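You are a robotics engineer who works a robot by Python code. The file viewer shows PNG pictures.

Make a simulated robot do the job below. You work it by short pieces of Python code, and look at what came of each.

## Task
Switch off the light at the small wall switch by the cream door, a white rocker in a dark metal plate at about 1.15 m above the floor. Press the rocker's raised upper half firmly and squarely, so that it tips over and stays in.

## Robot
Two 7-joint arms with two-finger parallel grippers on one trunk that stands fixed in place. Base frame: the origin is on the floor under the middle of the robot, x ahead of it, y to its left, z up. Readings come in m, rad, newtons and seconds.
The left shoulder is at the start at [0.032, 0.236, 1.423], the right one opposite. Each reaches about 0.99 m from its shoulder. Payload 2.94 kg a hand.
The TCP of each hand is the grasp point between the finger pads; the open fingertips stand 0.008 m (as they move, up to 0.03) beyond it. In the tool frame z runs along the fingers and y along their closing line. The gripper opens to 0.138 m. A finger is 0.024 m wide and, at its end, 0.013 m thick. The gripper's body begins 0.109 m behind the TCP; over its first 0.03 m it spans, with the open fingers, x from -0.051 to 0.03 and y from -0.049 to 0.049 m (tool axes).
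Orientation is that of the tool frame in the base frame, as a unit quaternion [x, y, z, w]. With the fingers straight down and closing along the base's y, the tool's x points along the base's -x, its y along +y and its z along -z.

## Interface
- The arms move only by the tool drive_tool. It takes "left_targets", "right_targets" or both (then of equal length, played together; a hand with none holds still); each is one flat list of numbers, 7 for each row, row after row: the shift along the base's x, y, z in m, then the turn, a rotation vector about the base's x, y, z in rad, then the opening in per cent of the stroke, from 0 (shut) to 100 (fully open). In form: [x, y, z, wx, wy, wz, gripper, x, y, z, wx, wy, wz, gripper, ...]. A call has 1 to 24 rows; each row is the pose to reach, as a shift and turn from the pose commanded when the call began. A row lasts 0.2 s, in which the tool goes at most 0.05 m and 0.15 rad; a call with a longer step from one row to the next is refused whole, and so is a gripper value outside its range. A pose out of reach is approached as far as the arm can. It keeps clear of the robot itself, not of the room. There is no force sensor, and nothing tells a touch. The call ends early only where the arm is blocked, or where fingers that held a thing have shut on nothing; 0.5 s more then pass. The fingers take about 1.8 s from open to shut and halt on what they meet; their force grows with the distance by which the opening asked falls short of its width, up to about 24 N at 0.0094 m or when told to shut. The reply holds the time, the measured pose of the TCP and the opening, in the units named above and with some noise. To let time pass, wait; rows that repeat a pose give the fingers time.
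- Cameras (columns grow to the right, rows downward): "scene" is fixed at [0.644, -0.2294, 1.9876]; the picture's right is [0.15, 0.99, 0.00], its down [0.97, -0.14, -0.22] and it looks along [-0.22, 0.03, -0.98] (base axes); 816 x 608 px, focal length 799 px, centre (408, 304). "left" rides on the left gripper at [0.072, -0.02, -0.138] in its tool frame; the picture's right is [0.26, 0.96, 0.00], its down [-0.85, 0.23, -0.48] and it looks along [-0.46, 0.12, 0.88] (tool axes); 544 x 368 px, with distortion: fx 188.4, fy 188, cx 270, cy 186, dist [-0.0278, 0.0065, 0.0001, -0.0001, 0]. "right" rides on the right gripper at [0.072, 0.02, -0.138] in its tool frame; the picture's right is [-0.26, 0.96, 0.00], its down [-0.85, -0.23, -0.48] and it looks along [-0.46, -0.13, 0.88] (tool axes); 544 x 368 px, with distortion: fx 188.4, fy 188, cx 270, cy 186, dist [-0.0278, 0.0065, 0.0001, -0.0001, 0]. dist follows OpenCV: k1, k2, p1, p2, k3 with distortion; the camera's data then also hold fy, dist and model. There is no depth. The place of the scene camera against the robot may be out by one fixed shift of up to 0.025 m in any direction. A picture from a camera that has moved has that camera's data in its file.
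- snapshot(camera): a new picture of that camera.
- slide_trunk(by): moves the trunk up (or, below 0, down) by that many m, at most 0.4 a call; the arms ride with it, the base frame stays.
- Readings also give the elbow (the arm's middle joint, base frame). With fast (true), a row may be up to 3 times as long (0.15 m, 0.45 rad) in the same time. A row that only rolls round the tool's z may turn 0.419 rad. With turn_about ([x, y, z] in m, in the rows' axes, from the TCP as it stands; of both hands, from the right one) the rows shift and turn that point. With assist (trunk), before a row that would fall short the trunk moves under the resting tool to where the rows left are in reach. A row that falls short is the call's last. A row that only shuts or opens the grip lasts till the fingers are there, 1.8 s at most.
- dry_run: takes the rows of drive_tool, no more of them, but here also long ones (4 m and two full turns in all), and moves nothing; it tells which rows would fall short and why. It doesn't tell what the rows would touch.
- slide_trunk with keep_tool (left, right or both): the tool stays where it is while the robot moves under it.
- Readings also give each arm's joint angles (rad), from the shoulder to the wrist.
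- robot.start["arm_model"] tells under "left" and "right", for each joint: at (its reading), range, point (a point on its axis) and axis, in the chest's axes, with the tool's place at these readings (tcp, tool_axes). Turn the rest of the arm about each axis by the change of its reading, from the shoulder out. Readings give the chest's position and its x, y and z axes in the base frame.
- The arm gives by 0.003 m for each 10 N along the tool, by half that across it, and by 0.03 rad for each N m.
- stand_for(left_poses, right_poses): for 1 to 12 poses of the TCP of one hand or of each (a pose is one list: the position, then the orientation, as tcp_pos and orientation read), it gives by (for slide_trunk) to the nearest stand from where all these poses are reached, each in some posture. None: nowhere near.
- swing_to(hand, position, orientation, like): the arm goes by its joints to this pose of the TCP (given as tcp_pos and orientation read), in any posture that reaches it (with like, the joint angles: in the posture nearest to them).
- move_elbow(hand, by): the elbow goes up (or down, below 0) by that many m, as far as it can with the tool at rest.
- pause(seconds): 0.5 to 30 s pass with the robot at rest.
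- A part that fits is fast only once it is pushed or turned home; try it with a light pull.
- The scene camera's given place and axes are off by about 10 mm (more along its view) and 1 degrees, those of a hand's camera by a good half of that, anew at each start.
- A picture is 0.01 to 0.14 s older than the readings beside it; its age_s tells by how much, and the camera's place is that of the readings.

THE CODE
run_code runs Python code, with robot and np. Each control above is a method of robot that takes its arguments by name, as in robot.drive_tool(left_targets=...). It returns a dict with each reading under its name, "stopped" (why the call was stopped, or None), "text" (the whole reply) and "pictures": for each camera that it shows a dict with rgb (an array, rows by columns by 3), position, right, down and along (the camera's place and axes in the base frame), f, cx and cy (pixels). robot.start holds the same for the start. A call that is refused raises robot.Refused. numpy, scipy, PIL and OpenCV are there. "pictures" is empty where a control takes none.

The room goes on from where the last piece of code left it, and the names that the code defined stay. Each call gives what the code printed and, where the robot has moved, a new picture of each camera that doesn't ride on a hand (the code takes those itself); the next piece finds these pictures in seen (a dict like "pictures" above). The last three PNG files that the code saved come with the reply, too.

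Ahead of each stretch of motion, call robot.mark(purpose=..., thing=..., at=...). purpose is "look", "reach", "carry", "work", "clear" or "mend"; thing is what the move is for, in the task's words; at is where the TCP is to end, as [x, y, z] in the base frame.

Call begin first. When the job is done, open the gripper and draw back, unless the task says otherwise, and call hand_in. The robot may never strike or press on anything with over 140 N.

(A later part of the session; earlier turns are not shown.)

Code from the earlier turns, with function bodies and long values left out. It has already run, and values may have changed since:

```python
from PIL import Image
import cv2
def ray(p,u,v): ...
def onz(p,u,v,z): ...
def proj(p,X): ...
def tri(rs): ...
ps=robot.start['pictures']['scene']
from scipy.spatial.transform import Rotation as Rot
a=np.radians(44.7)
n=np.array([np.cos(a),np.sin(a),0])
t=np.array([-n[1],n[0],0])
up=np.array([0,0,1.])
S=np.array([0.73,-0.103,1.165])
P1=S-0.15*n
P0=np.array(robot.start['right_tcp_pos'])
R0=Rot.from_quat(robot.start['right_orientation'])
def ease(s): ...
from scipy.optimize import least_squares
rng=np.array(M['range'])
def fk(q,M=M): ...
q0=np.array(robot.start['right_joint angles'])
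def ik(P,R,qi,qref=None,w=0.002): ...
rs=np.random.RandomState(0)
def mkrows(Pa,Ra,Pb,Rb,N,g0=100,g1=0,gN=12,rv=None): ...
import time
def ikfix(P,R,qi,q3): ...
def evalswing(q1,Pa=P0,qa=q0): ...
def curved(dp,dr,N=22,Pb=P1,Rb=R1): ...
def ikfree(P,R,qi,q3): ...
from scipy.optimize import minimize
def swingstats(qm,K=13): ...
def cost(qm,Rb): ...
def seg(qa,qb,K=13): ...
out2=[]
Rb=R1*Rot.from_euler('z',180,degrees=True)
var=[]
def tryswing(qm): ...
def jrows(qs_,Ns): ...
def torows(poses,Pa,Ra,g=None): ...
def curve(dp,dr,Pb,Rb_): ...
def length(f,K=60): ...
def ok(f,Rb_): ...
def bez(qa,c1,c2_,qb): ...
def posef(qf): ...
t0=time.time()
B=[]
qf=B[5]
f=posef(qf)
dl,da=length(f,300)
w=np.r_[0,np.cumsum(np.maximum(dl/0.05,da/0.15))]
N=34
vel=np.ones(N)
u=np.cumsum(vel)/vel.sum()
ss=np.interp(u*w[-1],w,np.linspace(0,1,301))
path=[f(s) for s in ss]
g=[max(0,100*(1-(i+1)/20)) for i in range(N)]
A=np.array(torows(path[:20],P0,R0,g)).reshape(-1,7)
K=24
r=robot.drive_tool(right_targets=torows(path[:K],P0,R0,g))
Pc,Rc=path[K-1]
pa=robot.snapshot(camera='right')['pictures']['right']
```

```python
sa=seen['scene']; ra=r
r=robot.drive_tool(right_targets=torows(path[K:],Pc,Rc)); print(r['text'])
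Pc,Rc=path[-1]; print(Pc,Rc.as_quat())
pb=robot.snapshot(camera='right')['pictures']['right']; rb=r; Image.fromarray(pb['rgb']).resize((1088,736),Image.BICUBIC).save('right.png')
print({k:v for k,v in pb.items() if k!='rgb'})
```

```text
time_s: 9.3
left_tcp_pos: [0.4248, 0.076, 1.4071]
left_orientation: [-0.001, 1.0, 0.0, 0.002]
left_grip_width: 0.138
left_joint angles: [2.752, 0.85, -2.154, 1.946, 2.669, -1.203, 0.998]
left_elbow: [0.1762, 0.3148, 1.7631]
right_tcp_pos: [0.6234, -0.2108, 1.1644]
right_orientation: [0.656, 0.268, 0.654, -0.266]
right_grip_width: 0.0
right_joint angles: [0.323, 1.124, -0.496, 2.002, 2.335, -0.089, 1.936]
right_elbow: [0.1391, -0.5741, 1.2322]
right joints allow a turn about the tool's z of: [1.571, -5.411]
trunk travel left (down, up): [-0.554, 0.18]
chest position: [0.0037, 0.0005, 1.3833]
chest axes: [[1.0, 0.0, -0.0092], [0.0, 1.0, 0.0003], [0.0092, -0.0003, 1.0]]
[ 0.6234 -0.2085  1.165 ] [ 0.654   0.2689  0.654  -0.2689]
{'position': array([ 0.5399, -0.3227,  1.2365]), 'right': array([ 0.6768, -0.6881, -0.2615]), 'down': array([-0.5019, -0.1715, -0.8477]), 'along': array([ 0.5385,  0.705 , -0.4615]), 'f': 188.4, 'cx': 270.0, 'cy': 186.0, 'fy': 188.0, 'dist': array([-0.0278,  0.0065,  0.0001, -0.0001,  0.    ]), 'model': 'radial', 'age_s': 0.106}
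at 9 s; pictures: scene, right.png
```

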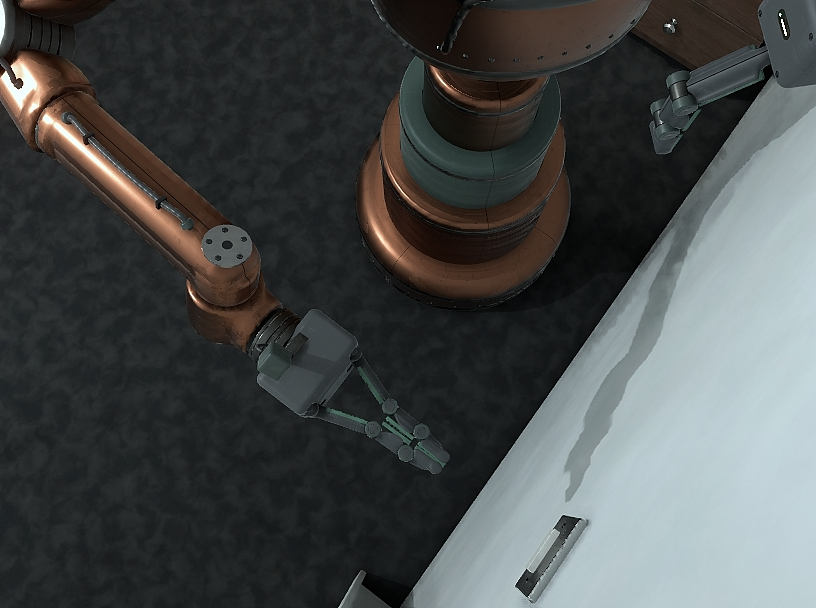

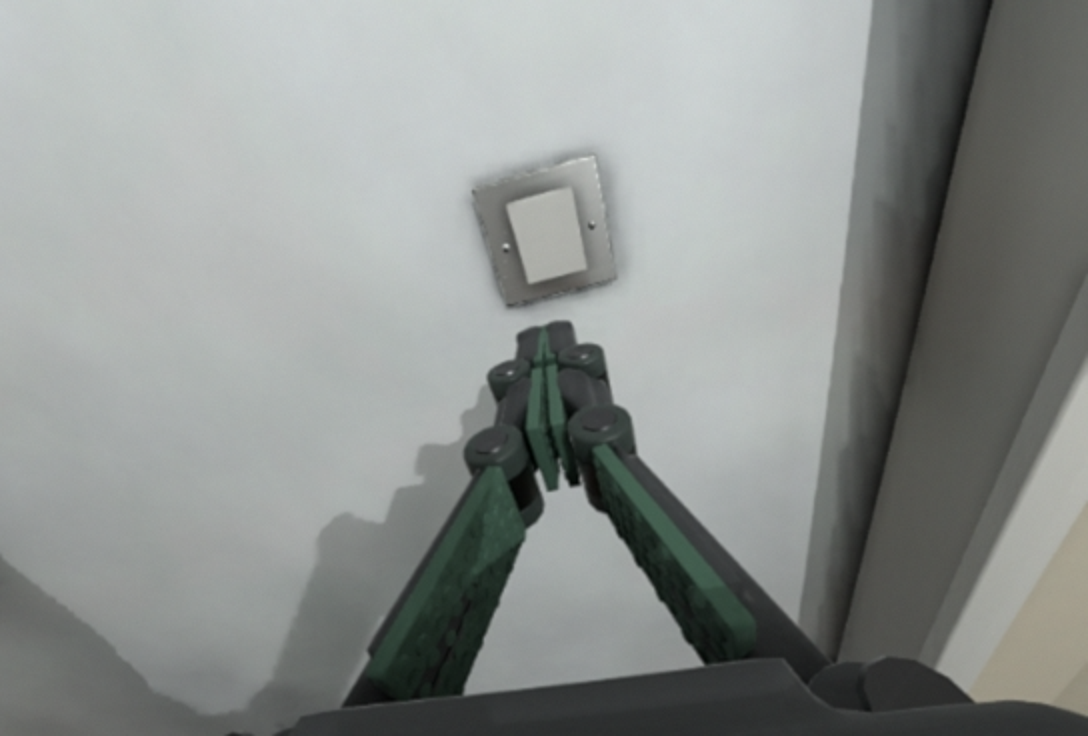

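```python
sb=seen['scene']
def avg(cam,k=4):
    L=[robot.snapshot(camera=cam)['pictures'][cam] for _ in range(k)]
    p=dict(L[-1]); p['rgb']=np.mean([x['rgb'] for x in L],0).round().astype(np.uint8)
    for key in ['position','right','down','along']: p[key]=np.mean([x[key] for x in L],0)
    return p
pb=avg('right'); print({k:v for k,v in pb.items() if k!='rgb'})
def crop(p,box,k,name,gain=1):
    im=Image.fromarray(np.clip(p['rgb'].astype(float)*gain,0,255).astype(np.uint8)).crop(box); im.resize((im.width*k,im.height*k),Image.BICUBIC).save(name)
crop(pb,(220,65,330,195),8,'a.png')
crop(sb,(360,390,470,490),8,'b.png',1.8)
crop(sa,(110,490,220,600),8,'c.png',1.8)
for rr,sc in [(ra,sa),(rb,sb)]:
    P=np.array(rr['right_tcp_pos']);R=Rot.from_quat(rr['right_orientation'])
    for z in [0,0.01,0.02,0.03]: print(z,proj(sc,P+R.apply([0.012,0,z])),proj(pb,P+R.apply([0.012,0,z])))
```

```text
{'position': array([ 0.5399, -0.3227,  1.2365]), 'right': array([ 0.6768, -0.6881, -0.2615]), 'down': array([-0.5019, -0.1715, -0.8477]), 'along': array([ 0.5385,  0.705 , -0.4615]), 'f': 188.4, 'cx': 270.0, 'cy': 186.0, 'fy': 188.0, 'dist': array([-0.0278,  0.0065,  0.0001, -0.0001,  0.    ]), 'model': 'radial', 'age_s': 0.106}
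0 [157.9679 548.2665] [-533.2417  895.6912]
0.01 [154.2074 559.679 ] [-676.861 1049.693]
0.02 [150.3567 571.3655] [-856.2917 1243.3666]
0.03 [146.4123 583.3363] [-1079.4854  1486.434 ]
0 [423.502  459.5817] [264.0528 173.3934]
0.01 [431.5178 465.781 ] [264.4245 168.5138]
0.02 [439.5596 472.0004] [264.7577 164.1431]
0.03 [447.6276 478.2402] [265.058 160.206]
at 9 s; pictures: a.png, b.png, c.png
```

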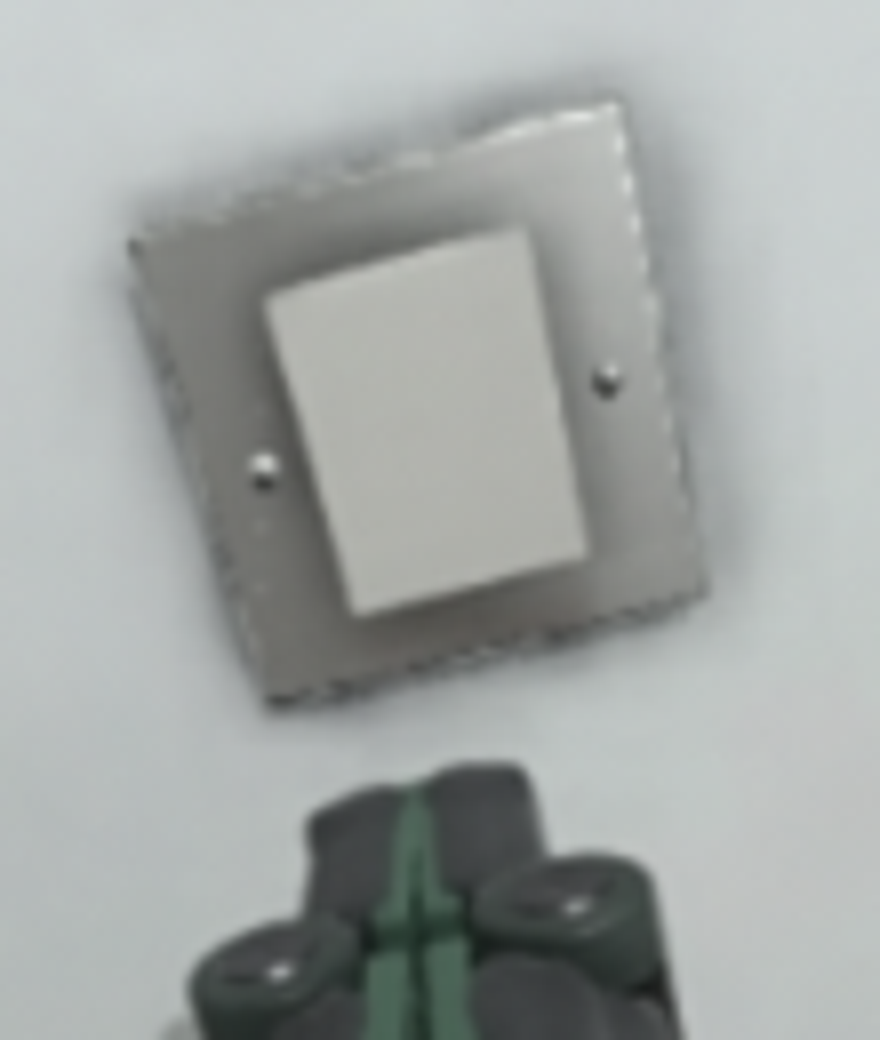

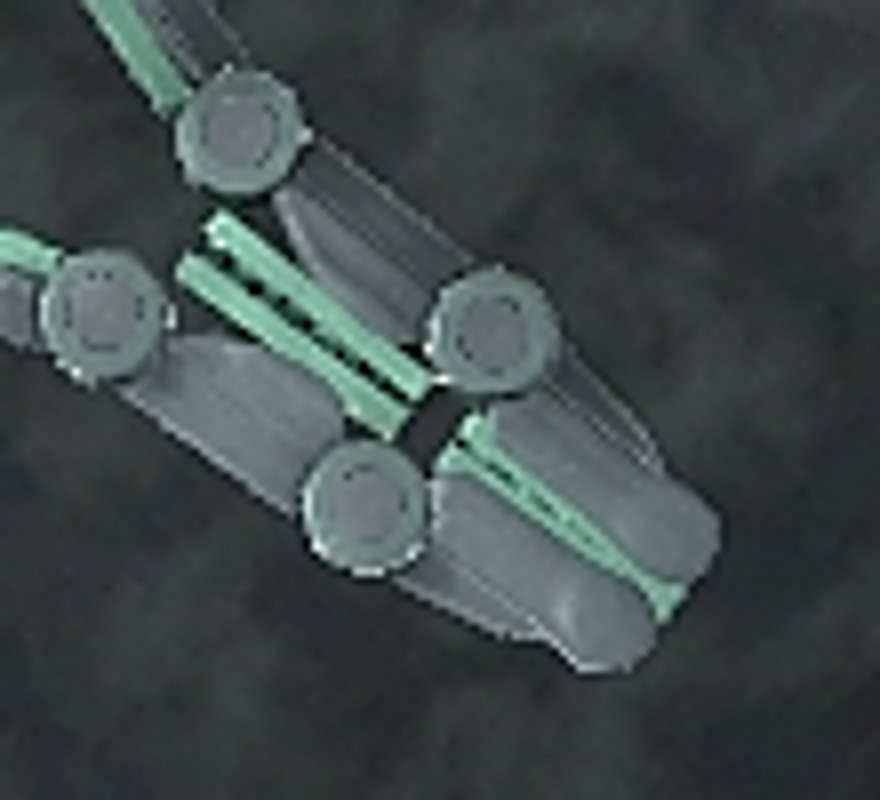

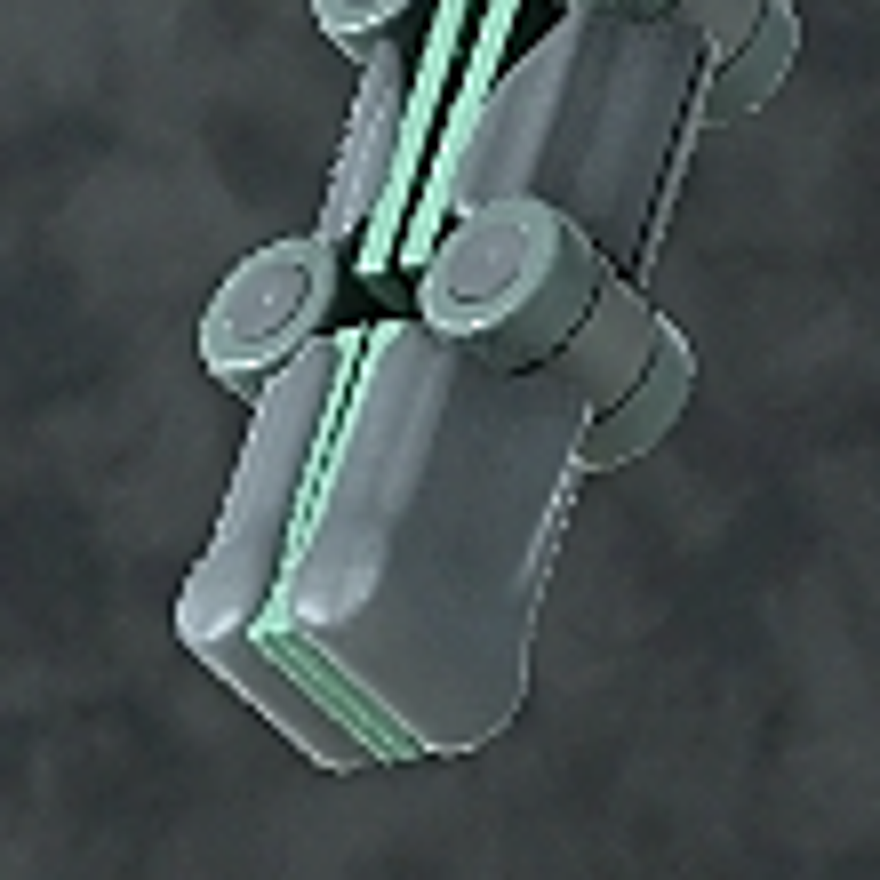

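```python
def px(o,c,k=8): return np.array(o)+np.array(c)/k-0.5
def adj(p,dp,dr,Rt=None):
    q=dict(p)
    if Rt is not None: dp=Rt.apply(dp);dr=Rt.apply(dr)
    R=Rot.from_rotvec(dr); q['position']=p['position']+dp
    for k in ['right','down','along']: q[k]=R.apply(p[k])
    return q
def pose(rr): return np.array(rr['right_tcp_pos']),Rot.from_quat(rr['right_orientation'])
o=(220,65)
hand_tool={'tip':px(o,(415,782)),'kL':px(o,(272,965)),'kR':px(o,(567,897)),'pL':px((0,0),(491,441),2),'pR':px((0,0),(598,420),2)}
hand_obs=[(pb,rb,{'sL':px(o,(263,470)),'sR':px(o,(607,380)),'TLb':px(o,(266,297)),'TRb':px(o,(526,227)),'BR':px(o,(588,553)),'BL':px(o,(356,616))})]
o=(490,490)
scene_w={'sL':px(o,(596,275)),'sR':px(o,(297,717)),'TLb':px(o,(560,343)),'TRb':px(o,(345,667))}
o=(360,390);o2=(110,490)
scene_tool=[(rb,{'tip':px(o,(675,605)),'kL':px(o,(494,331)),'kR':px(o,(367,506)),'pL':px(o,(240,131)),'pR':px(o,(106,315))}),
            (ra,{'tip':px(o2,(265,632)),'kL':px(o2,(487,265)),'kR':px(o2,(268,305)),'tipb':px(o2,(407,762))})]
def unpack(x):
    yf,zt,xk,yk,zk,xp,yp,zp=x[12:20]
    T={'tip':[.012,yf,zt],'tipb':[-.012,yf,zt],'kL':[xk,yf-yk,zk],'kR':[xk,yf+yk,zk],'pL':[xp,yf-yp,zp],'pR':[xp,yf+yp,zp]}
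    C=x[20:23];an,ws,wr,hr,db=x[23:28]
    nn=np.array([np.cos(an),np.sin(an),0]);tt=np.array([-nn[1],nn[0],0])
    W={'sL':C+ws*tt-0.0007*nn,'sR':C-ws*tt-0.0007*nn,'TLb':C+wr*tt+hr*up,'TRb':C-wr*tt+hr*up,'BL':C+wr*tt-hr*up-db*nn,'BR':C-wr*tt-hr*up-db*nn}
    return T,W
def resid(x):
    T,W=unpack(x); sc=adj(ps,x[0:3],x[3:6]); R=[]
    for k,uv in scene_w.items(): R+=list((proj(sc,W[k])-uv)/0.6)
    for rr,ob in scene_tool:
        P,Rt=pose(rr)
        for k,uv in ob.items(): R+=list((proj(sc,P+Rt.apply(T[k]))-uv)/0.9)
    P,Rt=pose(rb);hc=adj(pb,x[6:9],x[9:12],Rt)
    for k,uv in hand_tool.items(): R+=list((proj(hc,P+Rt.apply(T[k]))-uv)/0.6)
    for p,rr,ob in hand_obs:
        hc=adj(p,x[6:9],x[9:12],pose(rr)[1])
        for k,uv in ob.items(): R+=list((proj(hc,W[k])-uv)/0.4)
    R+=list(x[0:3]/0.012)+list(x[3:6]/0.015)+list(x[6:9]/0.005)+list(x[9:12]/0.009)+[x[12]/0.002,(x[23]-np.radians(44.7))/0.012,(x[27]-0.003)/0.002]
    return np.array(R)
x0=np.r_[np.zeros(12),0,.02,.016,.013,-.015,.018,.014,-.055,0.735,-0.095,1.16,a,.03,.022,.03,.003]
def solve(x0):
    s=least_squares(resid,x0,x_scale=0.01); sd=np.sqrt(np.diag(np.linalg.inv(s.jac.T@s.jac))); x=s.x
    print('cost',s.cost,'max',abs(s.fun).max()); print('cams',x[:12]); print('tool',x[12:20],sd[12:20]); print('C',x[20:23],sd[20:23],'ang',np.degrees(x[23]),np.degrees(sd[23]),x[24:28]); return x
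x=solve(x0)
sc=adj(ps,x[0:3],x[3:6]);C=x[20:23]
for c in [(520,310),(305,640),(410,475)]:
    X=onz(sc,*px((490,490),c),C[2]+x[26]); print('top front edge proud',(C-X)@n,(X-C)@t)
P,Rt=pose(rb); print('C-P in n,t,z',(C-P)@n,(C-P)@t,(C-P)[2])
```

```text
cost 38.52917655616881 max 3.5630371013161266
cams [ 0.0115  0.0246 -0.0168 -0.0348  0.0058 -0.0111 -0.0013 -0.0076  0.007
 -0.0004 -0.002  -0.01  ]
tool [-0.0002  0.0224  0.0129  0.0132 -0.015   0.014   0.0139 -0.0548] [0.0016 0.0037 0.0006 0.0003 0.0032 0.001  0.0004 0.0028]
C [ 0.731  -0.1166  1.1934] [0.004  0.0038 0.0013] ang 44.714280257113394 0.4609699081175255 [0.0306 0.0217 0.0269 0.0045]
top front edge proud 0.0074900678958415325 0.02137938358418467
top front edge proud 0.006804797220740825 -0.02220397431924688
top front edge proud 0.00736990601161389 -0.0006833779112374452
C-P in n,t,z 0.1427280320903651 -0.008774487212457589 0.02903252915721155
at 9 s; pictures: none, as the robot has not moved
```

```python
print(resid(x).round(1))
P2=C+0.017*up-(0.022+0.055)*n
robot.mark(purpose='reach',thing='wall switch rocker',at=[float(v) for v in P2])
r=robot.drive_tool(right_targets=mkrows(Pc,Rc,P2,Rb,6,0,0)); print(r['text']); Pc,Rc=P2,Rb; print(P2)
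rc=r; pc=avg('right'); scc=avg('scene',2)
crop(pc,(205,75,335,205),8,'a.png')
crop(scc,(430,440,610,608),6,'b.png',1.4)
print({k:v for k,v in pc.items() if k!='rgb'})
```

```text
[-3.4 -1.6 -3.2 -1.5  3.6  1.2  2.8  1.5  0.4  0.1  0.1  0.2 -0.1  0.2
 -0.1  0.4 -0.3  0.1 -0.2  0.2  0.2 -0.1  0.3  0.  -0.1 -0.6  0.3  0.1
 -0.3  0.  -0.4 -0.   0.2  0.5 -0.1 -0.5  0.5  1.   0.2  0.1  0.8  0.3
 -1.2 -0.3  0.6 -0.3 -0.7 -0.9  1.   2.  -1.4 -2.3  0.4 -0.7 -0.3 -1.5
  1.4 -0.  -0.2 -1.1 -0.1  0.   0.8]
time_s: 11.2
left_tcp_pos: [0.4249, 0.076, 1.4071]
left_orientation: [-0.001, 1.0, 0.0, 0.002]
left_grip_width: 0.138
left_joint angles: [2.752, 0.85, -2.154, 1.946, 2.669, -1.203, 0.998]
left_elbow: [0.1762, 0.3148, 1.7631]
right_tcp_pos: [0.6765, -0.1724, 1.2108]
right_orientation: [0.655, 0.269, 0.653, -0.268]
right_grip_width: 0.0
right_joint angles: [0.67, 1.171, -0.78, 1.941, 2.417, 0.042, 2.004]
right_elbow: [0.2105, -0.5638, 1.2858]
right joints allow a turn about the tool's z of: [1.396, -5.76]
trunk travel left (down, up): [-0.554, 0.18]
chest position: [0.0038, 0.0004, 1.3833]
chest axes: [[1.0, 0.0, -0.0093], [0.0, 1.0, 0.0003], [0.0093, -0.0003, 1.0]]
[ 0.6763 -0.1708  1.2104]
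{'position': array([ 0.5907, -0.2832,  1.2822]), 'right': array([ 0.6755, -0.6893, -0.2619]), 'down': array([-0.5028, -0.1708, -0.8474]), 'along': array([ 0.5394,  0.7041, -0.462 ]), 'f': 188.4, 'cx': 270.0, 'cy': 186.0, 'fy': 188.0, 'dist': array([-0.0278,  0.0065,  0.0001, -0.0001,  0.    ]), 'model': 'radial', 'age_s': 0.087}
at 11 s; pictures: scene, a.png, b.png
```

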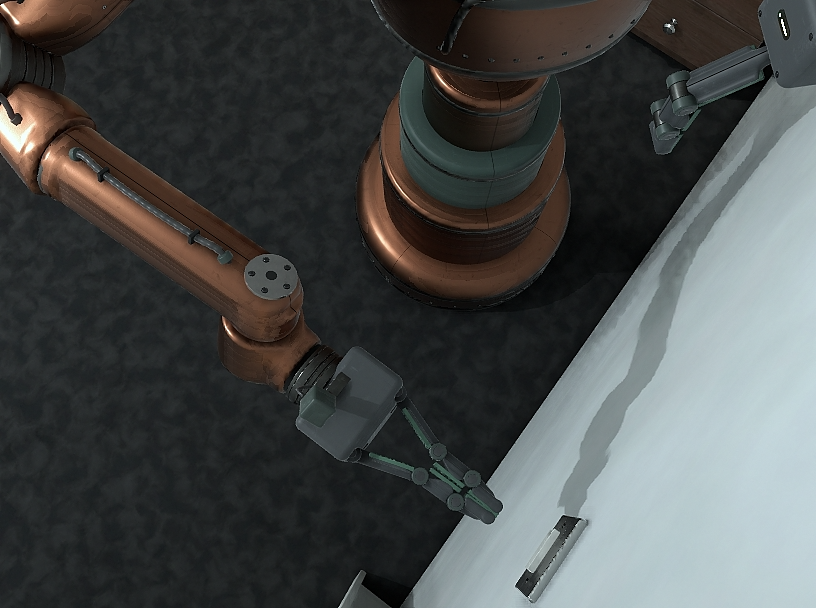

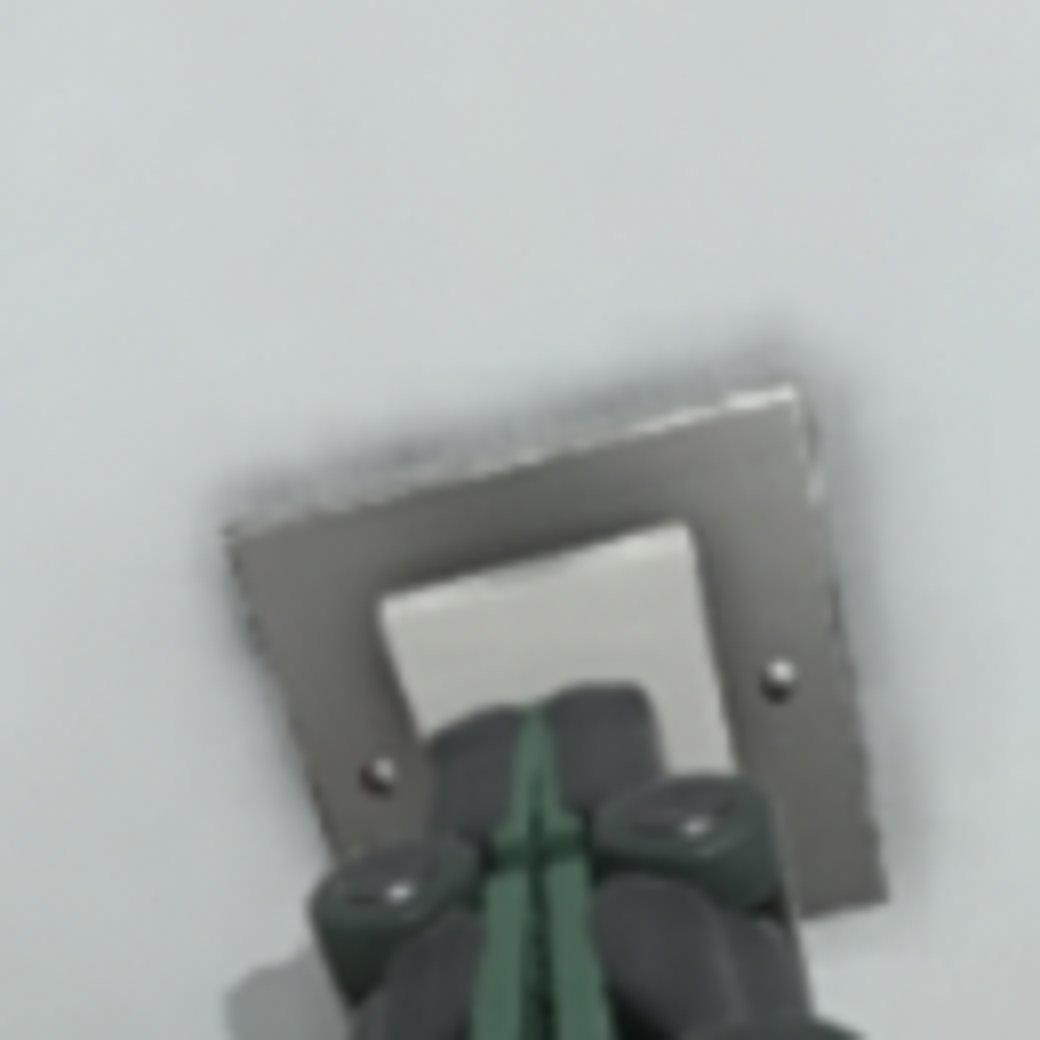

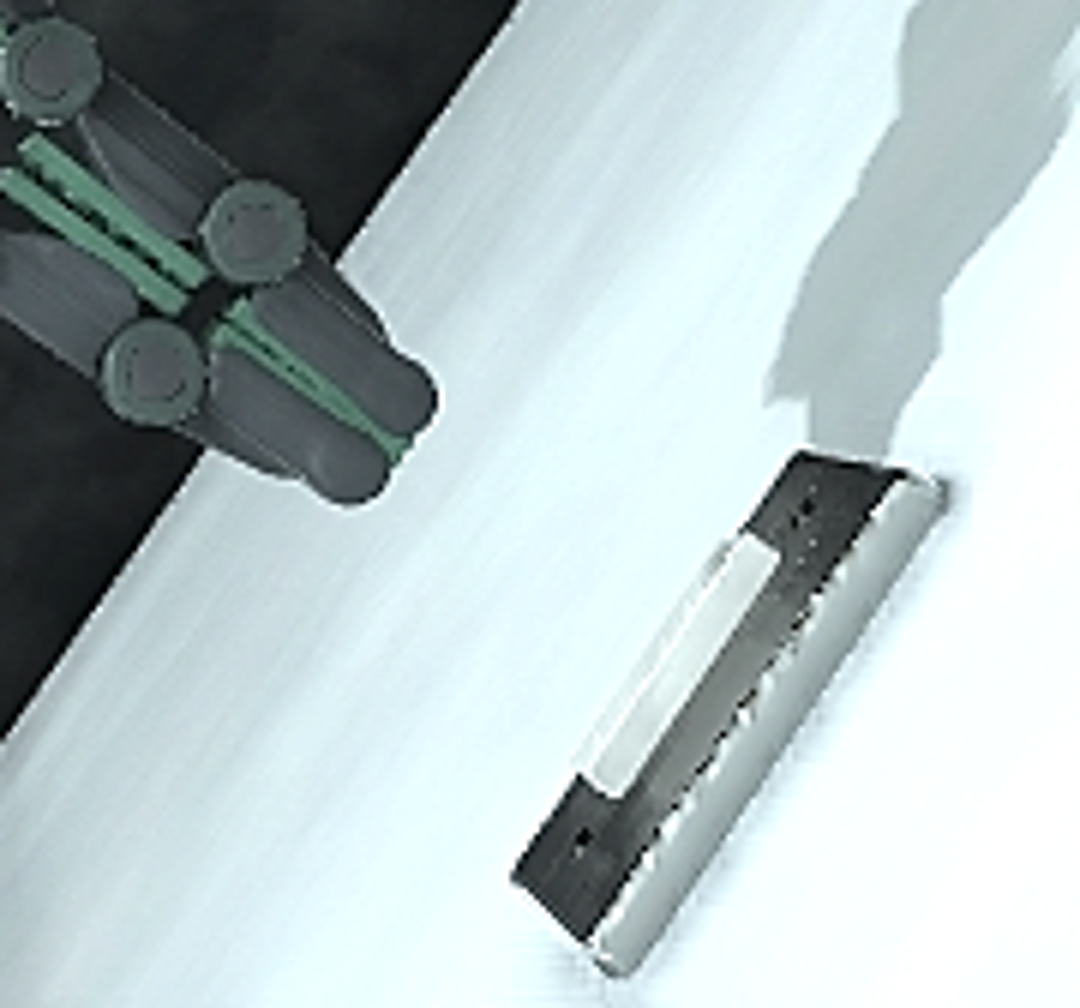

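```python
o=(205,75)
hand_obs=hand_obs[:1]+[(pc,rc,{'sL':px(o,(379,775)),'sR':px(o,(779,678)),'TLb':px(o,(381,600)),'TRb':px(o,(688,522)),'PTL':px(o,(228,540)),'PTR':px(o,(798,398)),'PBR':px(o,(889,900))})]
hand_obs[0][2].update({'PTL':px((220,65),(130,241)),'PTR':px((220,65),(620,105)),'PBR':px((220,65),(710,598)),'PBL':px((220,65),(268,715))})
scene_w.update({'PTL':px((490,490),(730,225)),'PTR':px((490,490),(300,865)),'PBL':px((490,490),(583,197)),'PBR':px((490,490),(197,770))})
o=(430,440)
scene_tool=scene_tool[:2]+[(rc,{'tip':px(o,(404,452),6),'kL':px(o,(253,231),6),'kR':px(o,(154,372),6),'pL':px(o,(51,70),6)})]
def unpack(x):
    yf,zt,xk,yk,zk,xp,yp,zp=x[12:20]
    T={'tip':[.012,yf,zt],'tipb':[-.012,yf,zt],'kL':[xk,yf-yk,zk],'kR':[xk,yf+yk,zk],'pL':[xp,yf-yp,zp],'pR':[xp,yf+yp,zp]}
    C=x[20:23];an,ws,wr,hr,db,dt,wp,hp=x[23:31]
    nn=np.array([np.cos(an),np.sin(an),0]);tt=np.array([-nn[1],nn[0],0])
    W={'sL':C+ws*tt-0.0007*nn,'sR':C-ws*tt-0.0007*nn,'TLb':C+wr*tt+hr*up-dt*nn,'TRb':C-wr*tt+hr*up-dt*nn,'BL':C+wr*tt-hr*up-db*nn,'BR':C-wr*tt-hr*up-db*nn,
       'PTL':C+wp*tt+hp*up,'PTR':C-wp*tt+hp*up,'PBL':C+wp*tt-hp*up,'PBR':C-wp*tt-hp*up}
    return T,W
x=solve(np.r_[x[:28],.003,.043,.043]); print(x[28:]); print(resid(x).round(1))
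sc=adj(ps,x[0:3],x[3:6]);C=x[20:23]
for c in [(520,310),(305,640),(410,475)]:
    X=onz(sc,*px((490,490),c),C[2]+x[26]); print('top front edge proud',(C-X)@n,(X-C)@t)
for c in [(280,620),(385,465)]:
    X=onz(sc,*px((490,490),c),C[2]-x[26]); print('bottom front edge proud',(C-X)@n,(X-C)@t)
P,Rt=pose(rc); tip=P+Rt.apply([0,x[12],x[13]]); print('C-tip in n,t,z',(C-tip)@n,(C-tip)@t,(C-tip)[2])
for uv in [(413,590),(600,322),(760,95)]: print(onz(sc,*uv,0)@n, C@n)
```

```text
cost 44.26281179516242 max 3.2270840356229513
cams [ 0.007  -0.0009 -0.0107  0.0027 -0.0034 -0.001  -0.0009 -0.0085  0.0093
  0.0027 -0.0001 -0.0156]
tool [-0.0015  0.0267  0.0125  0.0132 -0.0108  0.013   0.0143 -0.0505] [0.0013 0.0017 0.0006 0.0002 0.0015 0.0008 0.0003 0.0014]
C [ 0.7356 -0.1091  1.1929] [0.0019 0.002  0.0009] ang 45.13631034277845 0.29580810795043405 [0.0314 0.0222 0.0284 0.0015]
[0.0051 0.0422 0.0418]
[-0.1  1.  -0.5  2.1  1.4 -1.5  0.2 -0.4 -0.7 -0.4  0.  -0.9  0.2 -0.8
  0.4 -1.2 -0.5 -0.2 -0.2 -0.1 -0.5 -0.4  0.6 -0.3 -0.3 -0.3  0.1  0.2
  0.9 -0.1 -0.3 -0.3 -0.6 -0.5 -0.5  1.6  0.1  1.3 -0.4  1.4 -0.1  0.9
  0.2  0.  -0.3 -0.1 -1.   0.4 -0.3  0.3 -0.3 -0.1 -0.3  1.8 -0.3  1.4
 -0.9  0.2 -1.  -0.4 -0.4  1.1 -1.1 -0.  -0.3  1.1  0.9 -0.3 -1.9 -0.
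  0.9 -3.   1.5  0.6  0.4  1.3  1.3  0.2 -0.1  0.8  0.4 -0.9  2.3 -3.2
 -0.5 -0.8  0.6 -0.1 -0.9  0.2 -0.2 -0.1 -0.2 -1.7  1.9  0.3 -0.  -1.7
 -0.7  0.6 -0.8]
top front edge proud 0.01118380972675226 0.021328079920113707
top front edge proud 0.010181698597592888 -0.022821284084639508
top front edge proud 0.010907068571012226 -0.001036298185808105
bottom front edge proud 0.0037646501968942 -0.022460498051367888
bottom front edge proud 0.003895119471333362 1.7970316445704627e-05
C-tip in n,t,z 0.05993063298246527 0.0019392940822780176 -0.01782395852936447
0.465492903944736 0.44617935878185655
0.45839473816817006 0.44617935878185655
0.45496359423692423 0.44617935878185655
at 11 s; pictures: none, as the robot has not moved
```

```python
adv=[0.010,0.024,0.036,0.044,0.049,0.0525,0.0555,0.0575]
off=0.002*up+0.0015*t
rows=[]
for i,d in enumerate(adv): rows+=list(d*n+off*min(1,(i+1)/3))+[0,0,0,0]
rows=[float(v) for v in rows]; P3=Pc+adv[-1]*n+off
tx=robot.dry_run(right_targets=rows)['text']; print(tx)
if 'every row' in tx:
    robot.mark(purpose='work',thing="rocker's raised upper half",at=[float(v) for v in P3])
    r=robot.drive_tool(right_targets=rows); print(r['text'],r['stopped']); Pc=P3; rd=r
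    print('cmd',P3,'lag along n',(P3-pose(r)[0])@n)
    pd=avg('right'); sd=avg('scene',2)
    crop(pd,(205,110,335,240),8,'a.png')
    crop(sd,(480,490,610,608),8,'b.png',1.1)
```

```text
every row is in reach
time_s: 13.1
left_tcp_pos: [0.4242, 0.0748, 1.4074]
left_orientation: [-0.001, 1.0, 0.0, 0.003]
left_grip_width: 0.138
left_joint angles: [2.752, 0.85, -2.154, 1.946, 2.669, -1.203, 0.998]
left_elbow: [0.1762, 0.3148, 1.7631]
right_tcp_pos: [0.7116, -0.1351, 1.2132]
right_orientation: [0.654, 0.268, 0.654, -0.268]
right_grip_width: 0.0
right_joint angles: [0.834, 1.084, -0.92, 1.834, 2.447, 0.08, 1.995]
right_elbow: [0.2615, -0.5322, 1.2934]
right joints allow a turn about the tool's z of: [1.396, -5.934]
trunk travel left (down, up): [-0.554, 0.18]
chest position: [0.0017, -0.0015, 1.3843]
chest axes: [[1.0, -0.0007, -0.0081], [0.0007, 1.0, 0.001], [0.0081, -0.001, 1.0]] None
cmd [ 0.7161 -0.1293  1.2124] lag along n 0.007288539492012084
at 13 s; pictures: scene, a.png, b.png
```

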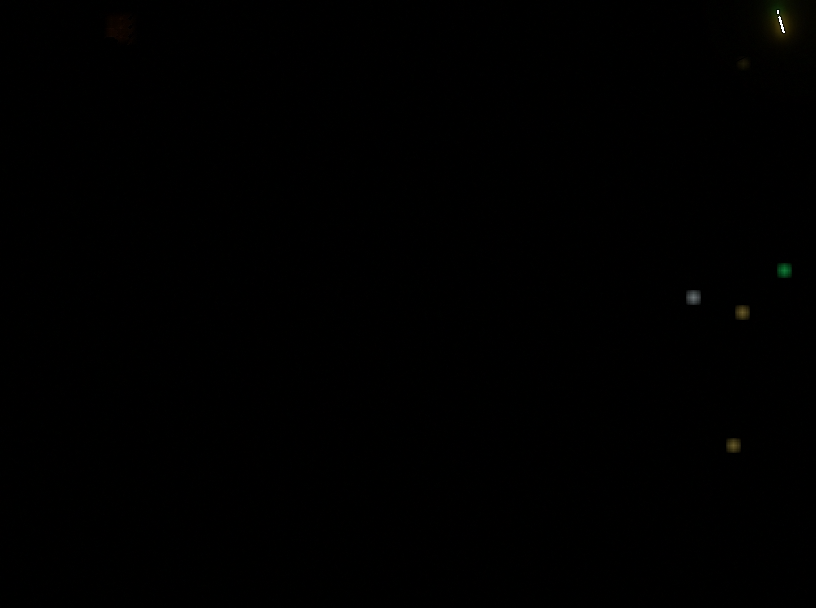

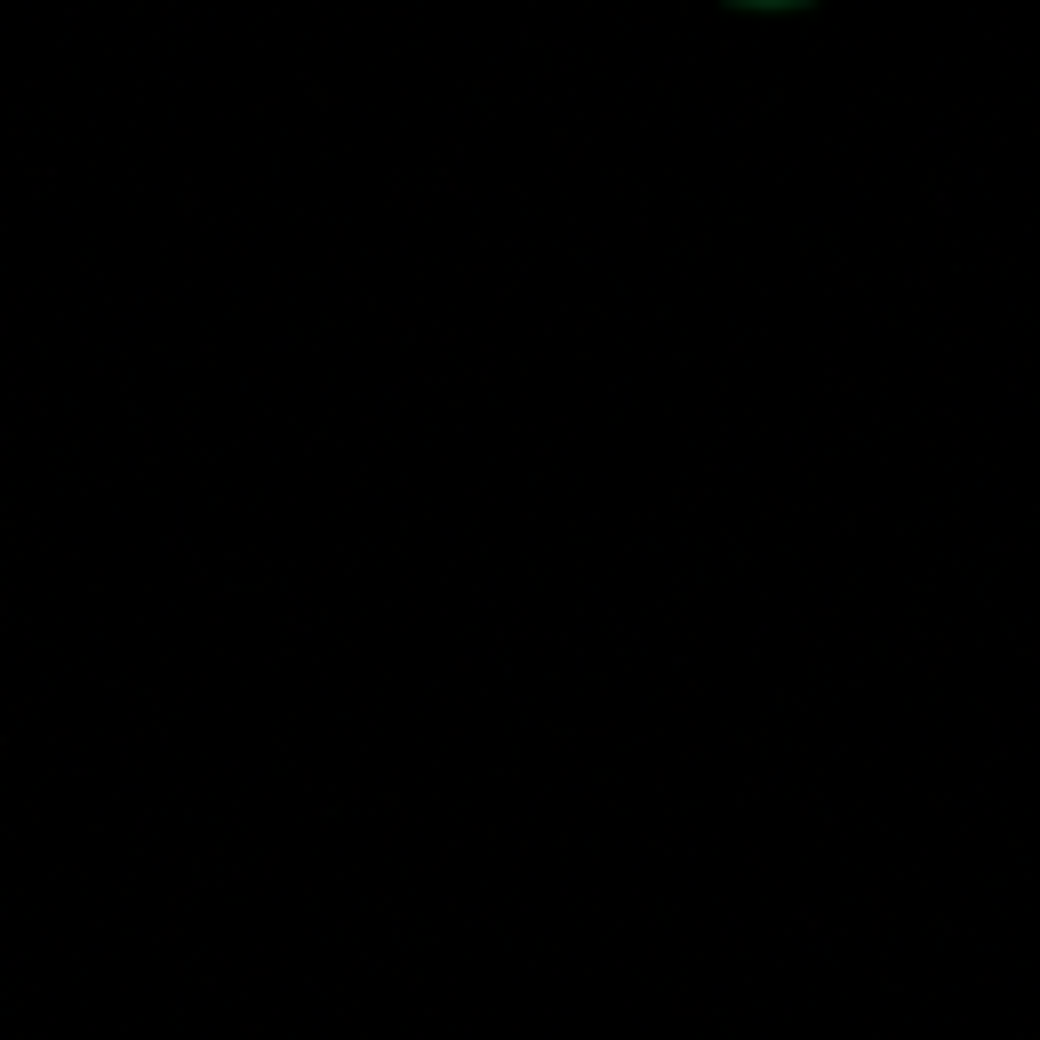

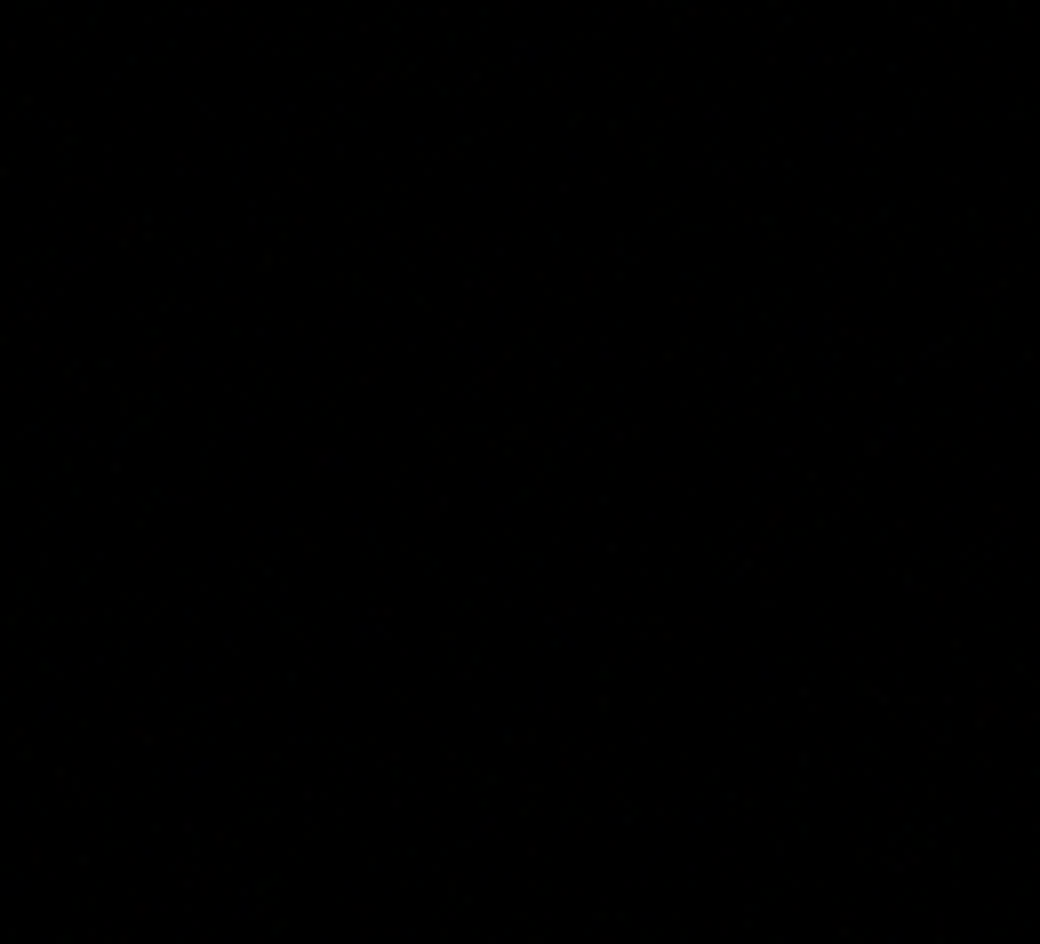

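```python
back=[0.008,0.024,0.044,0.064,0.083,0.100,0.114,0.125,0.133,0.138,0.140]
gg=[0,0,12,24,36,48,60,72,84,94,100]
rows=[]
for d,g_ in zip(back,gg): rows+=list(-d*n)+[0,0,0,g_]
rows=[float(v) for v in rows]; P4=Pc-back[-1]*n
tx=robot.dry_run(right_targets=rows)['text']; print(tx)
if 'every row' in tx:
    robot.mark(purpose='clear',thing='wall switch rocker',at=[float(v) for v in P4])
    r=robot.drive_tool(right_targets=rows); print(r['text'],r['stopped']); Pc=P4
    for c in ['scene','right','left']:
        L=np.mean([robot.snapshot(camera=c)['pictures'][c]['rgb'] for _ in range(4)],0); print(c,L.mean(),np.median(L))
        if c!='left': Image.fromarray(np.clip(cv2.GaussianBlur(L,(0,0),1.0)*min(60,100/max(L.mean(),.1)),0,255).astype(np.uint8)).save(c+'_end.png')
```

```text
every row is in reach
time_s: 15.6
left_tcp_pos: [0.4265, 0.0764, 1.4056]
left_orientation: [-0.001, 1.0, 0.0, 0.002]
left_grip_width: 0.138
left_joint angles: [2.752, 0.852, -2.154, 1.946, 2.669, -1.203, 0.998]
left_elbow: [0.1762, 0.3148, 1.7631]
right_tcp_pos: [0.6168, -0.2284, 1.2111]
right_orientation: [0.656, 0.268, 0.653, -0.269]
right_grip_width: 0.138
right_joint angles: [0.337, 1.246, -0.457, 2.068, 2.382, -0.073, 2.012]
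right_elbow: [0.1322, -0.5936, 1.2708]
right joints allow a turn about the tool's z of: [1.396, -6.283]
trunk travel left (down, up): [-0.554, 0.18]
chest position: [0.0037, -0.0014, 1.3838]
chest axes: [[1.0, 0.0, -0.0092], [0.0, 1.0, 0.0003], [0.0092, -0.0003, 1.0]] None
scene 0.366094368120055 0.25
right 0.32053228900255754 0.25
left 0.3084422287936914 0.25
at 16 s; pictures: scene, scene_end.png, right_end.png
```

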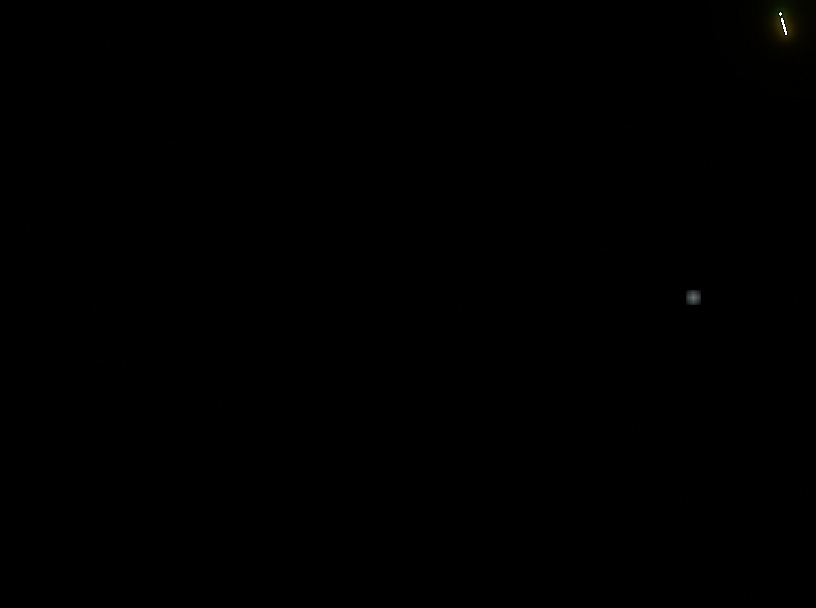

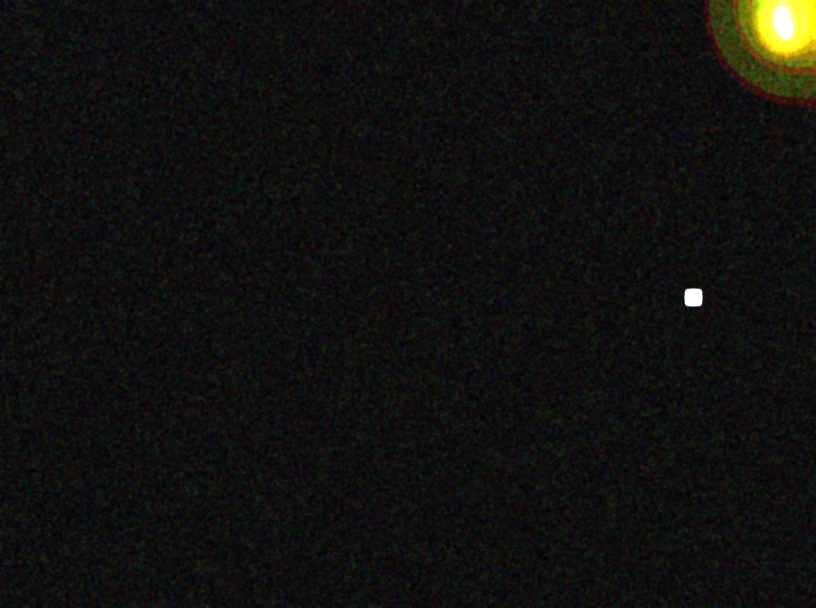

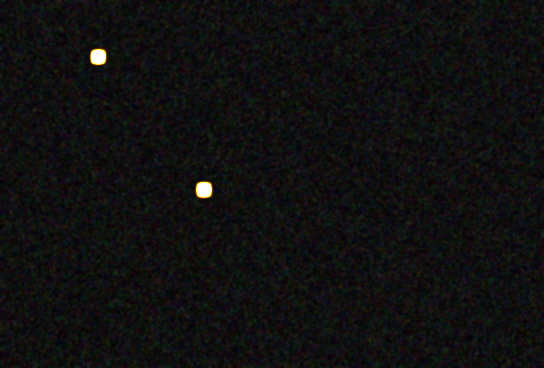

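Request:
hand_in()

```text
Handed in.
```

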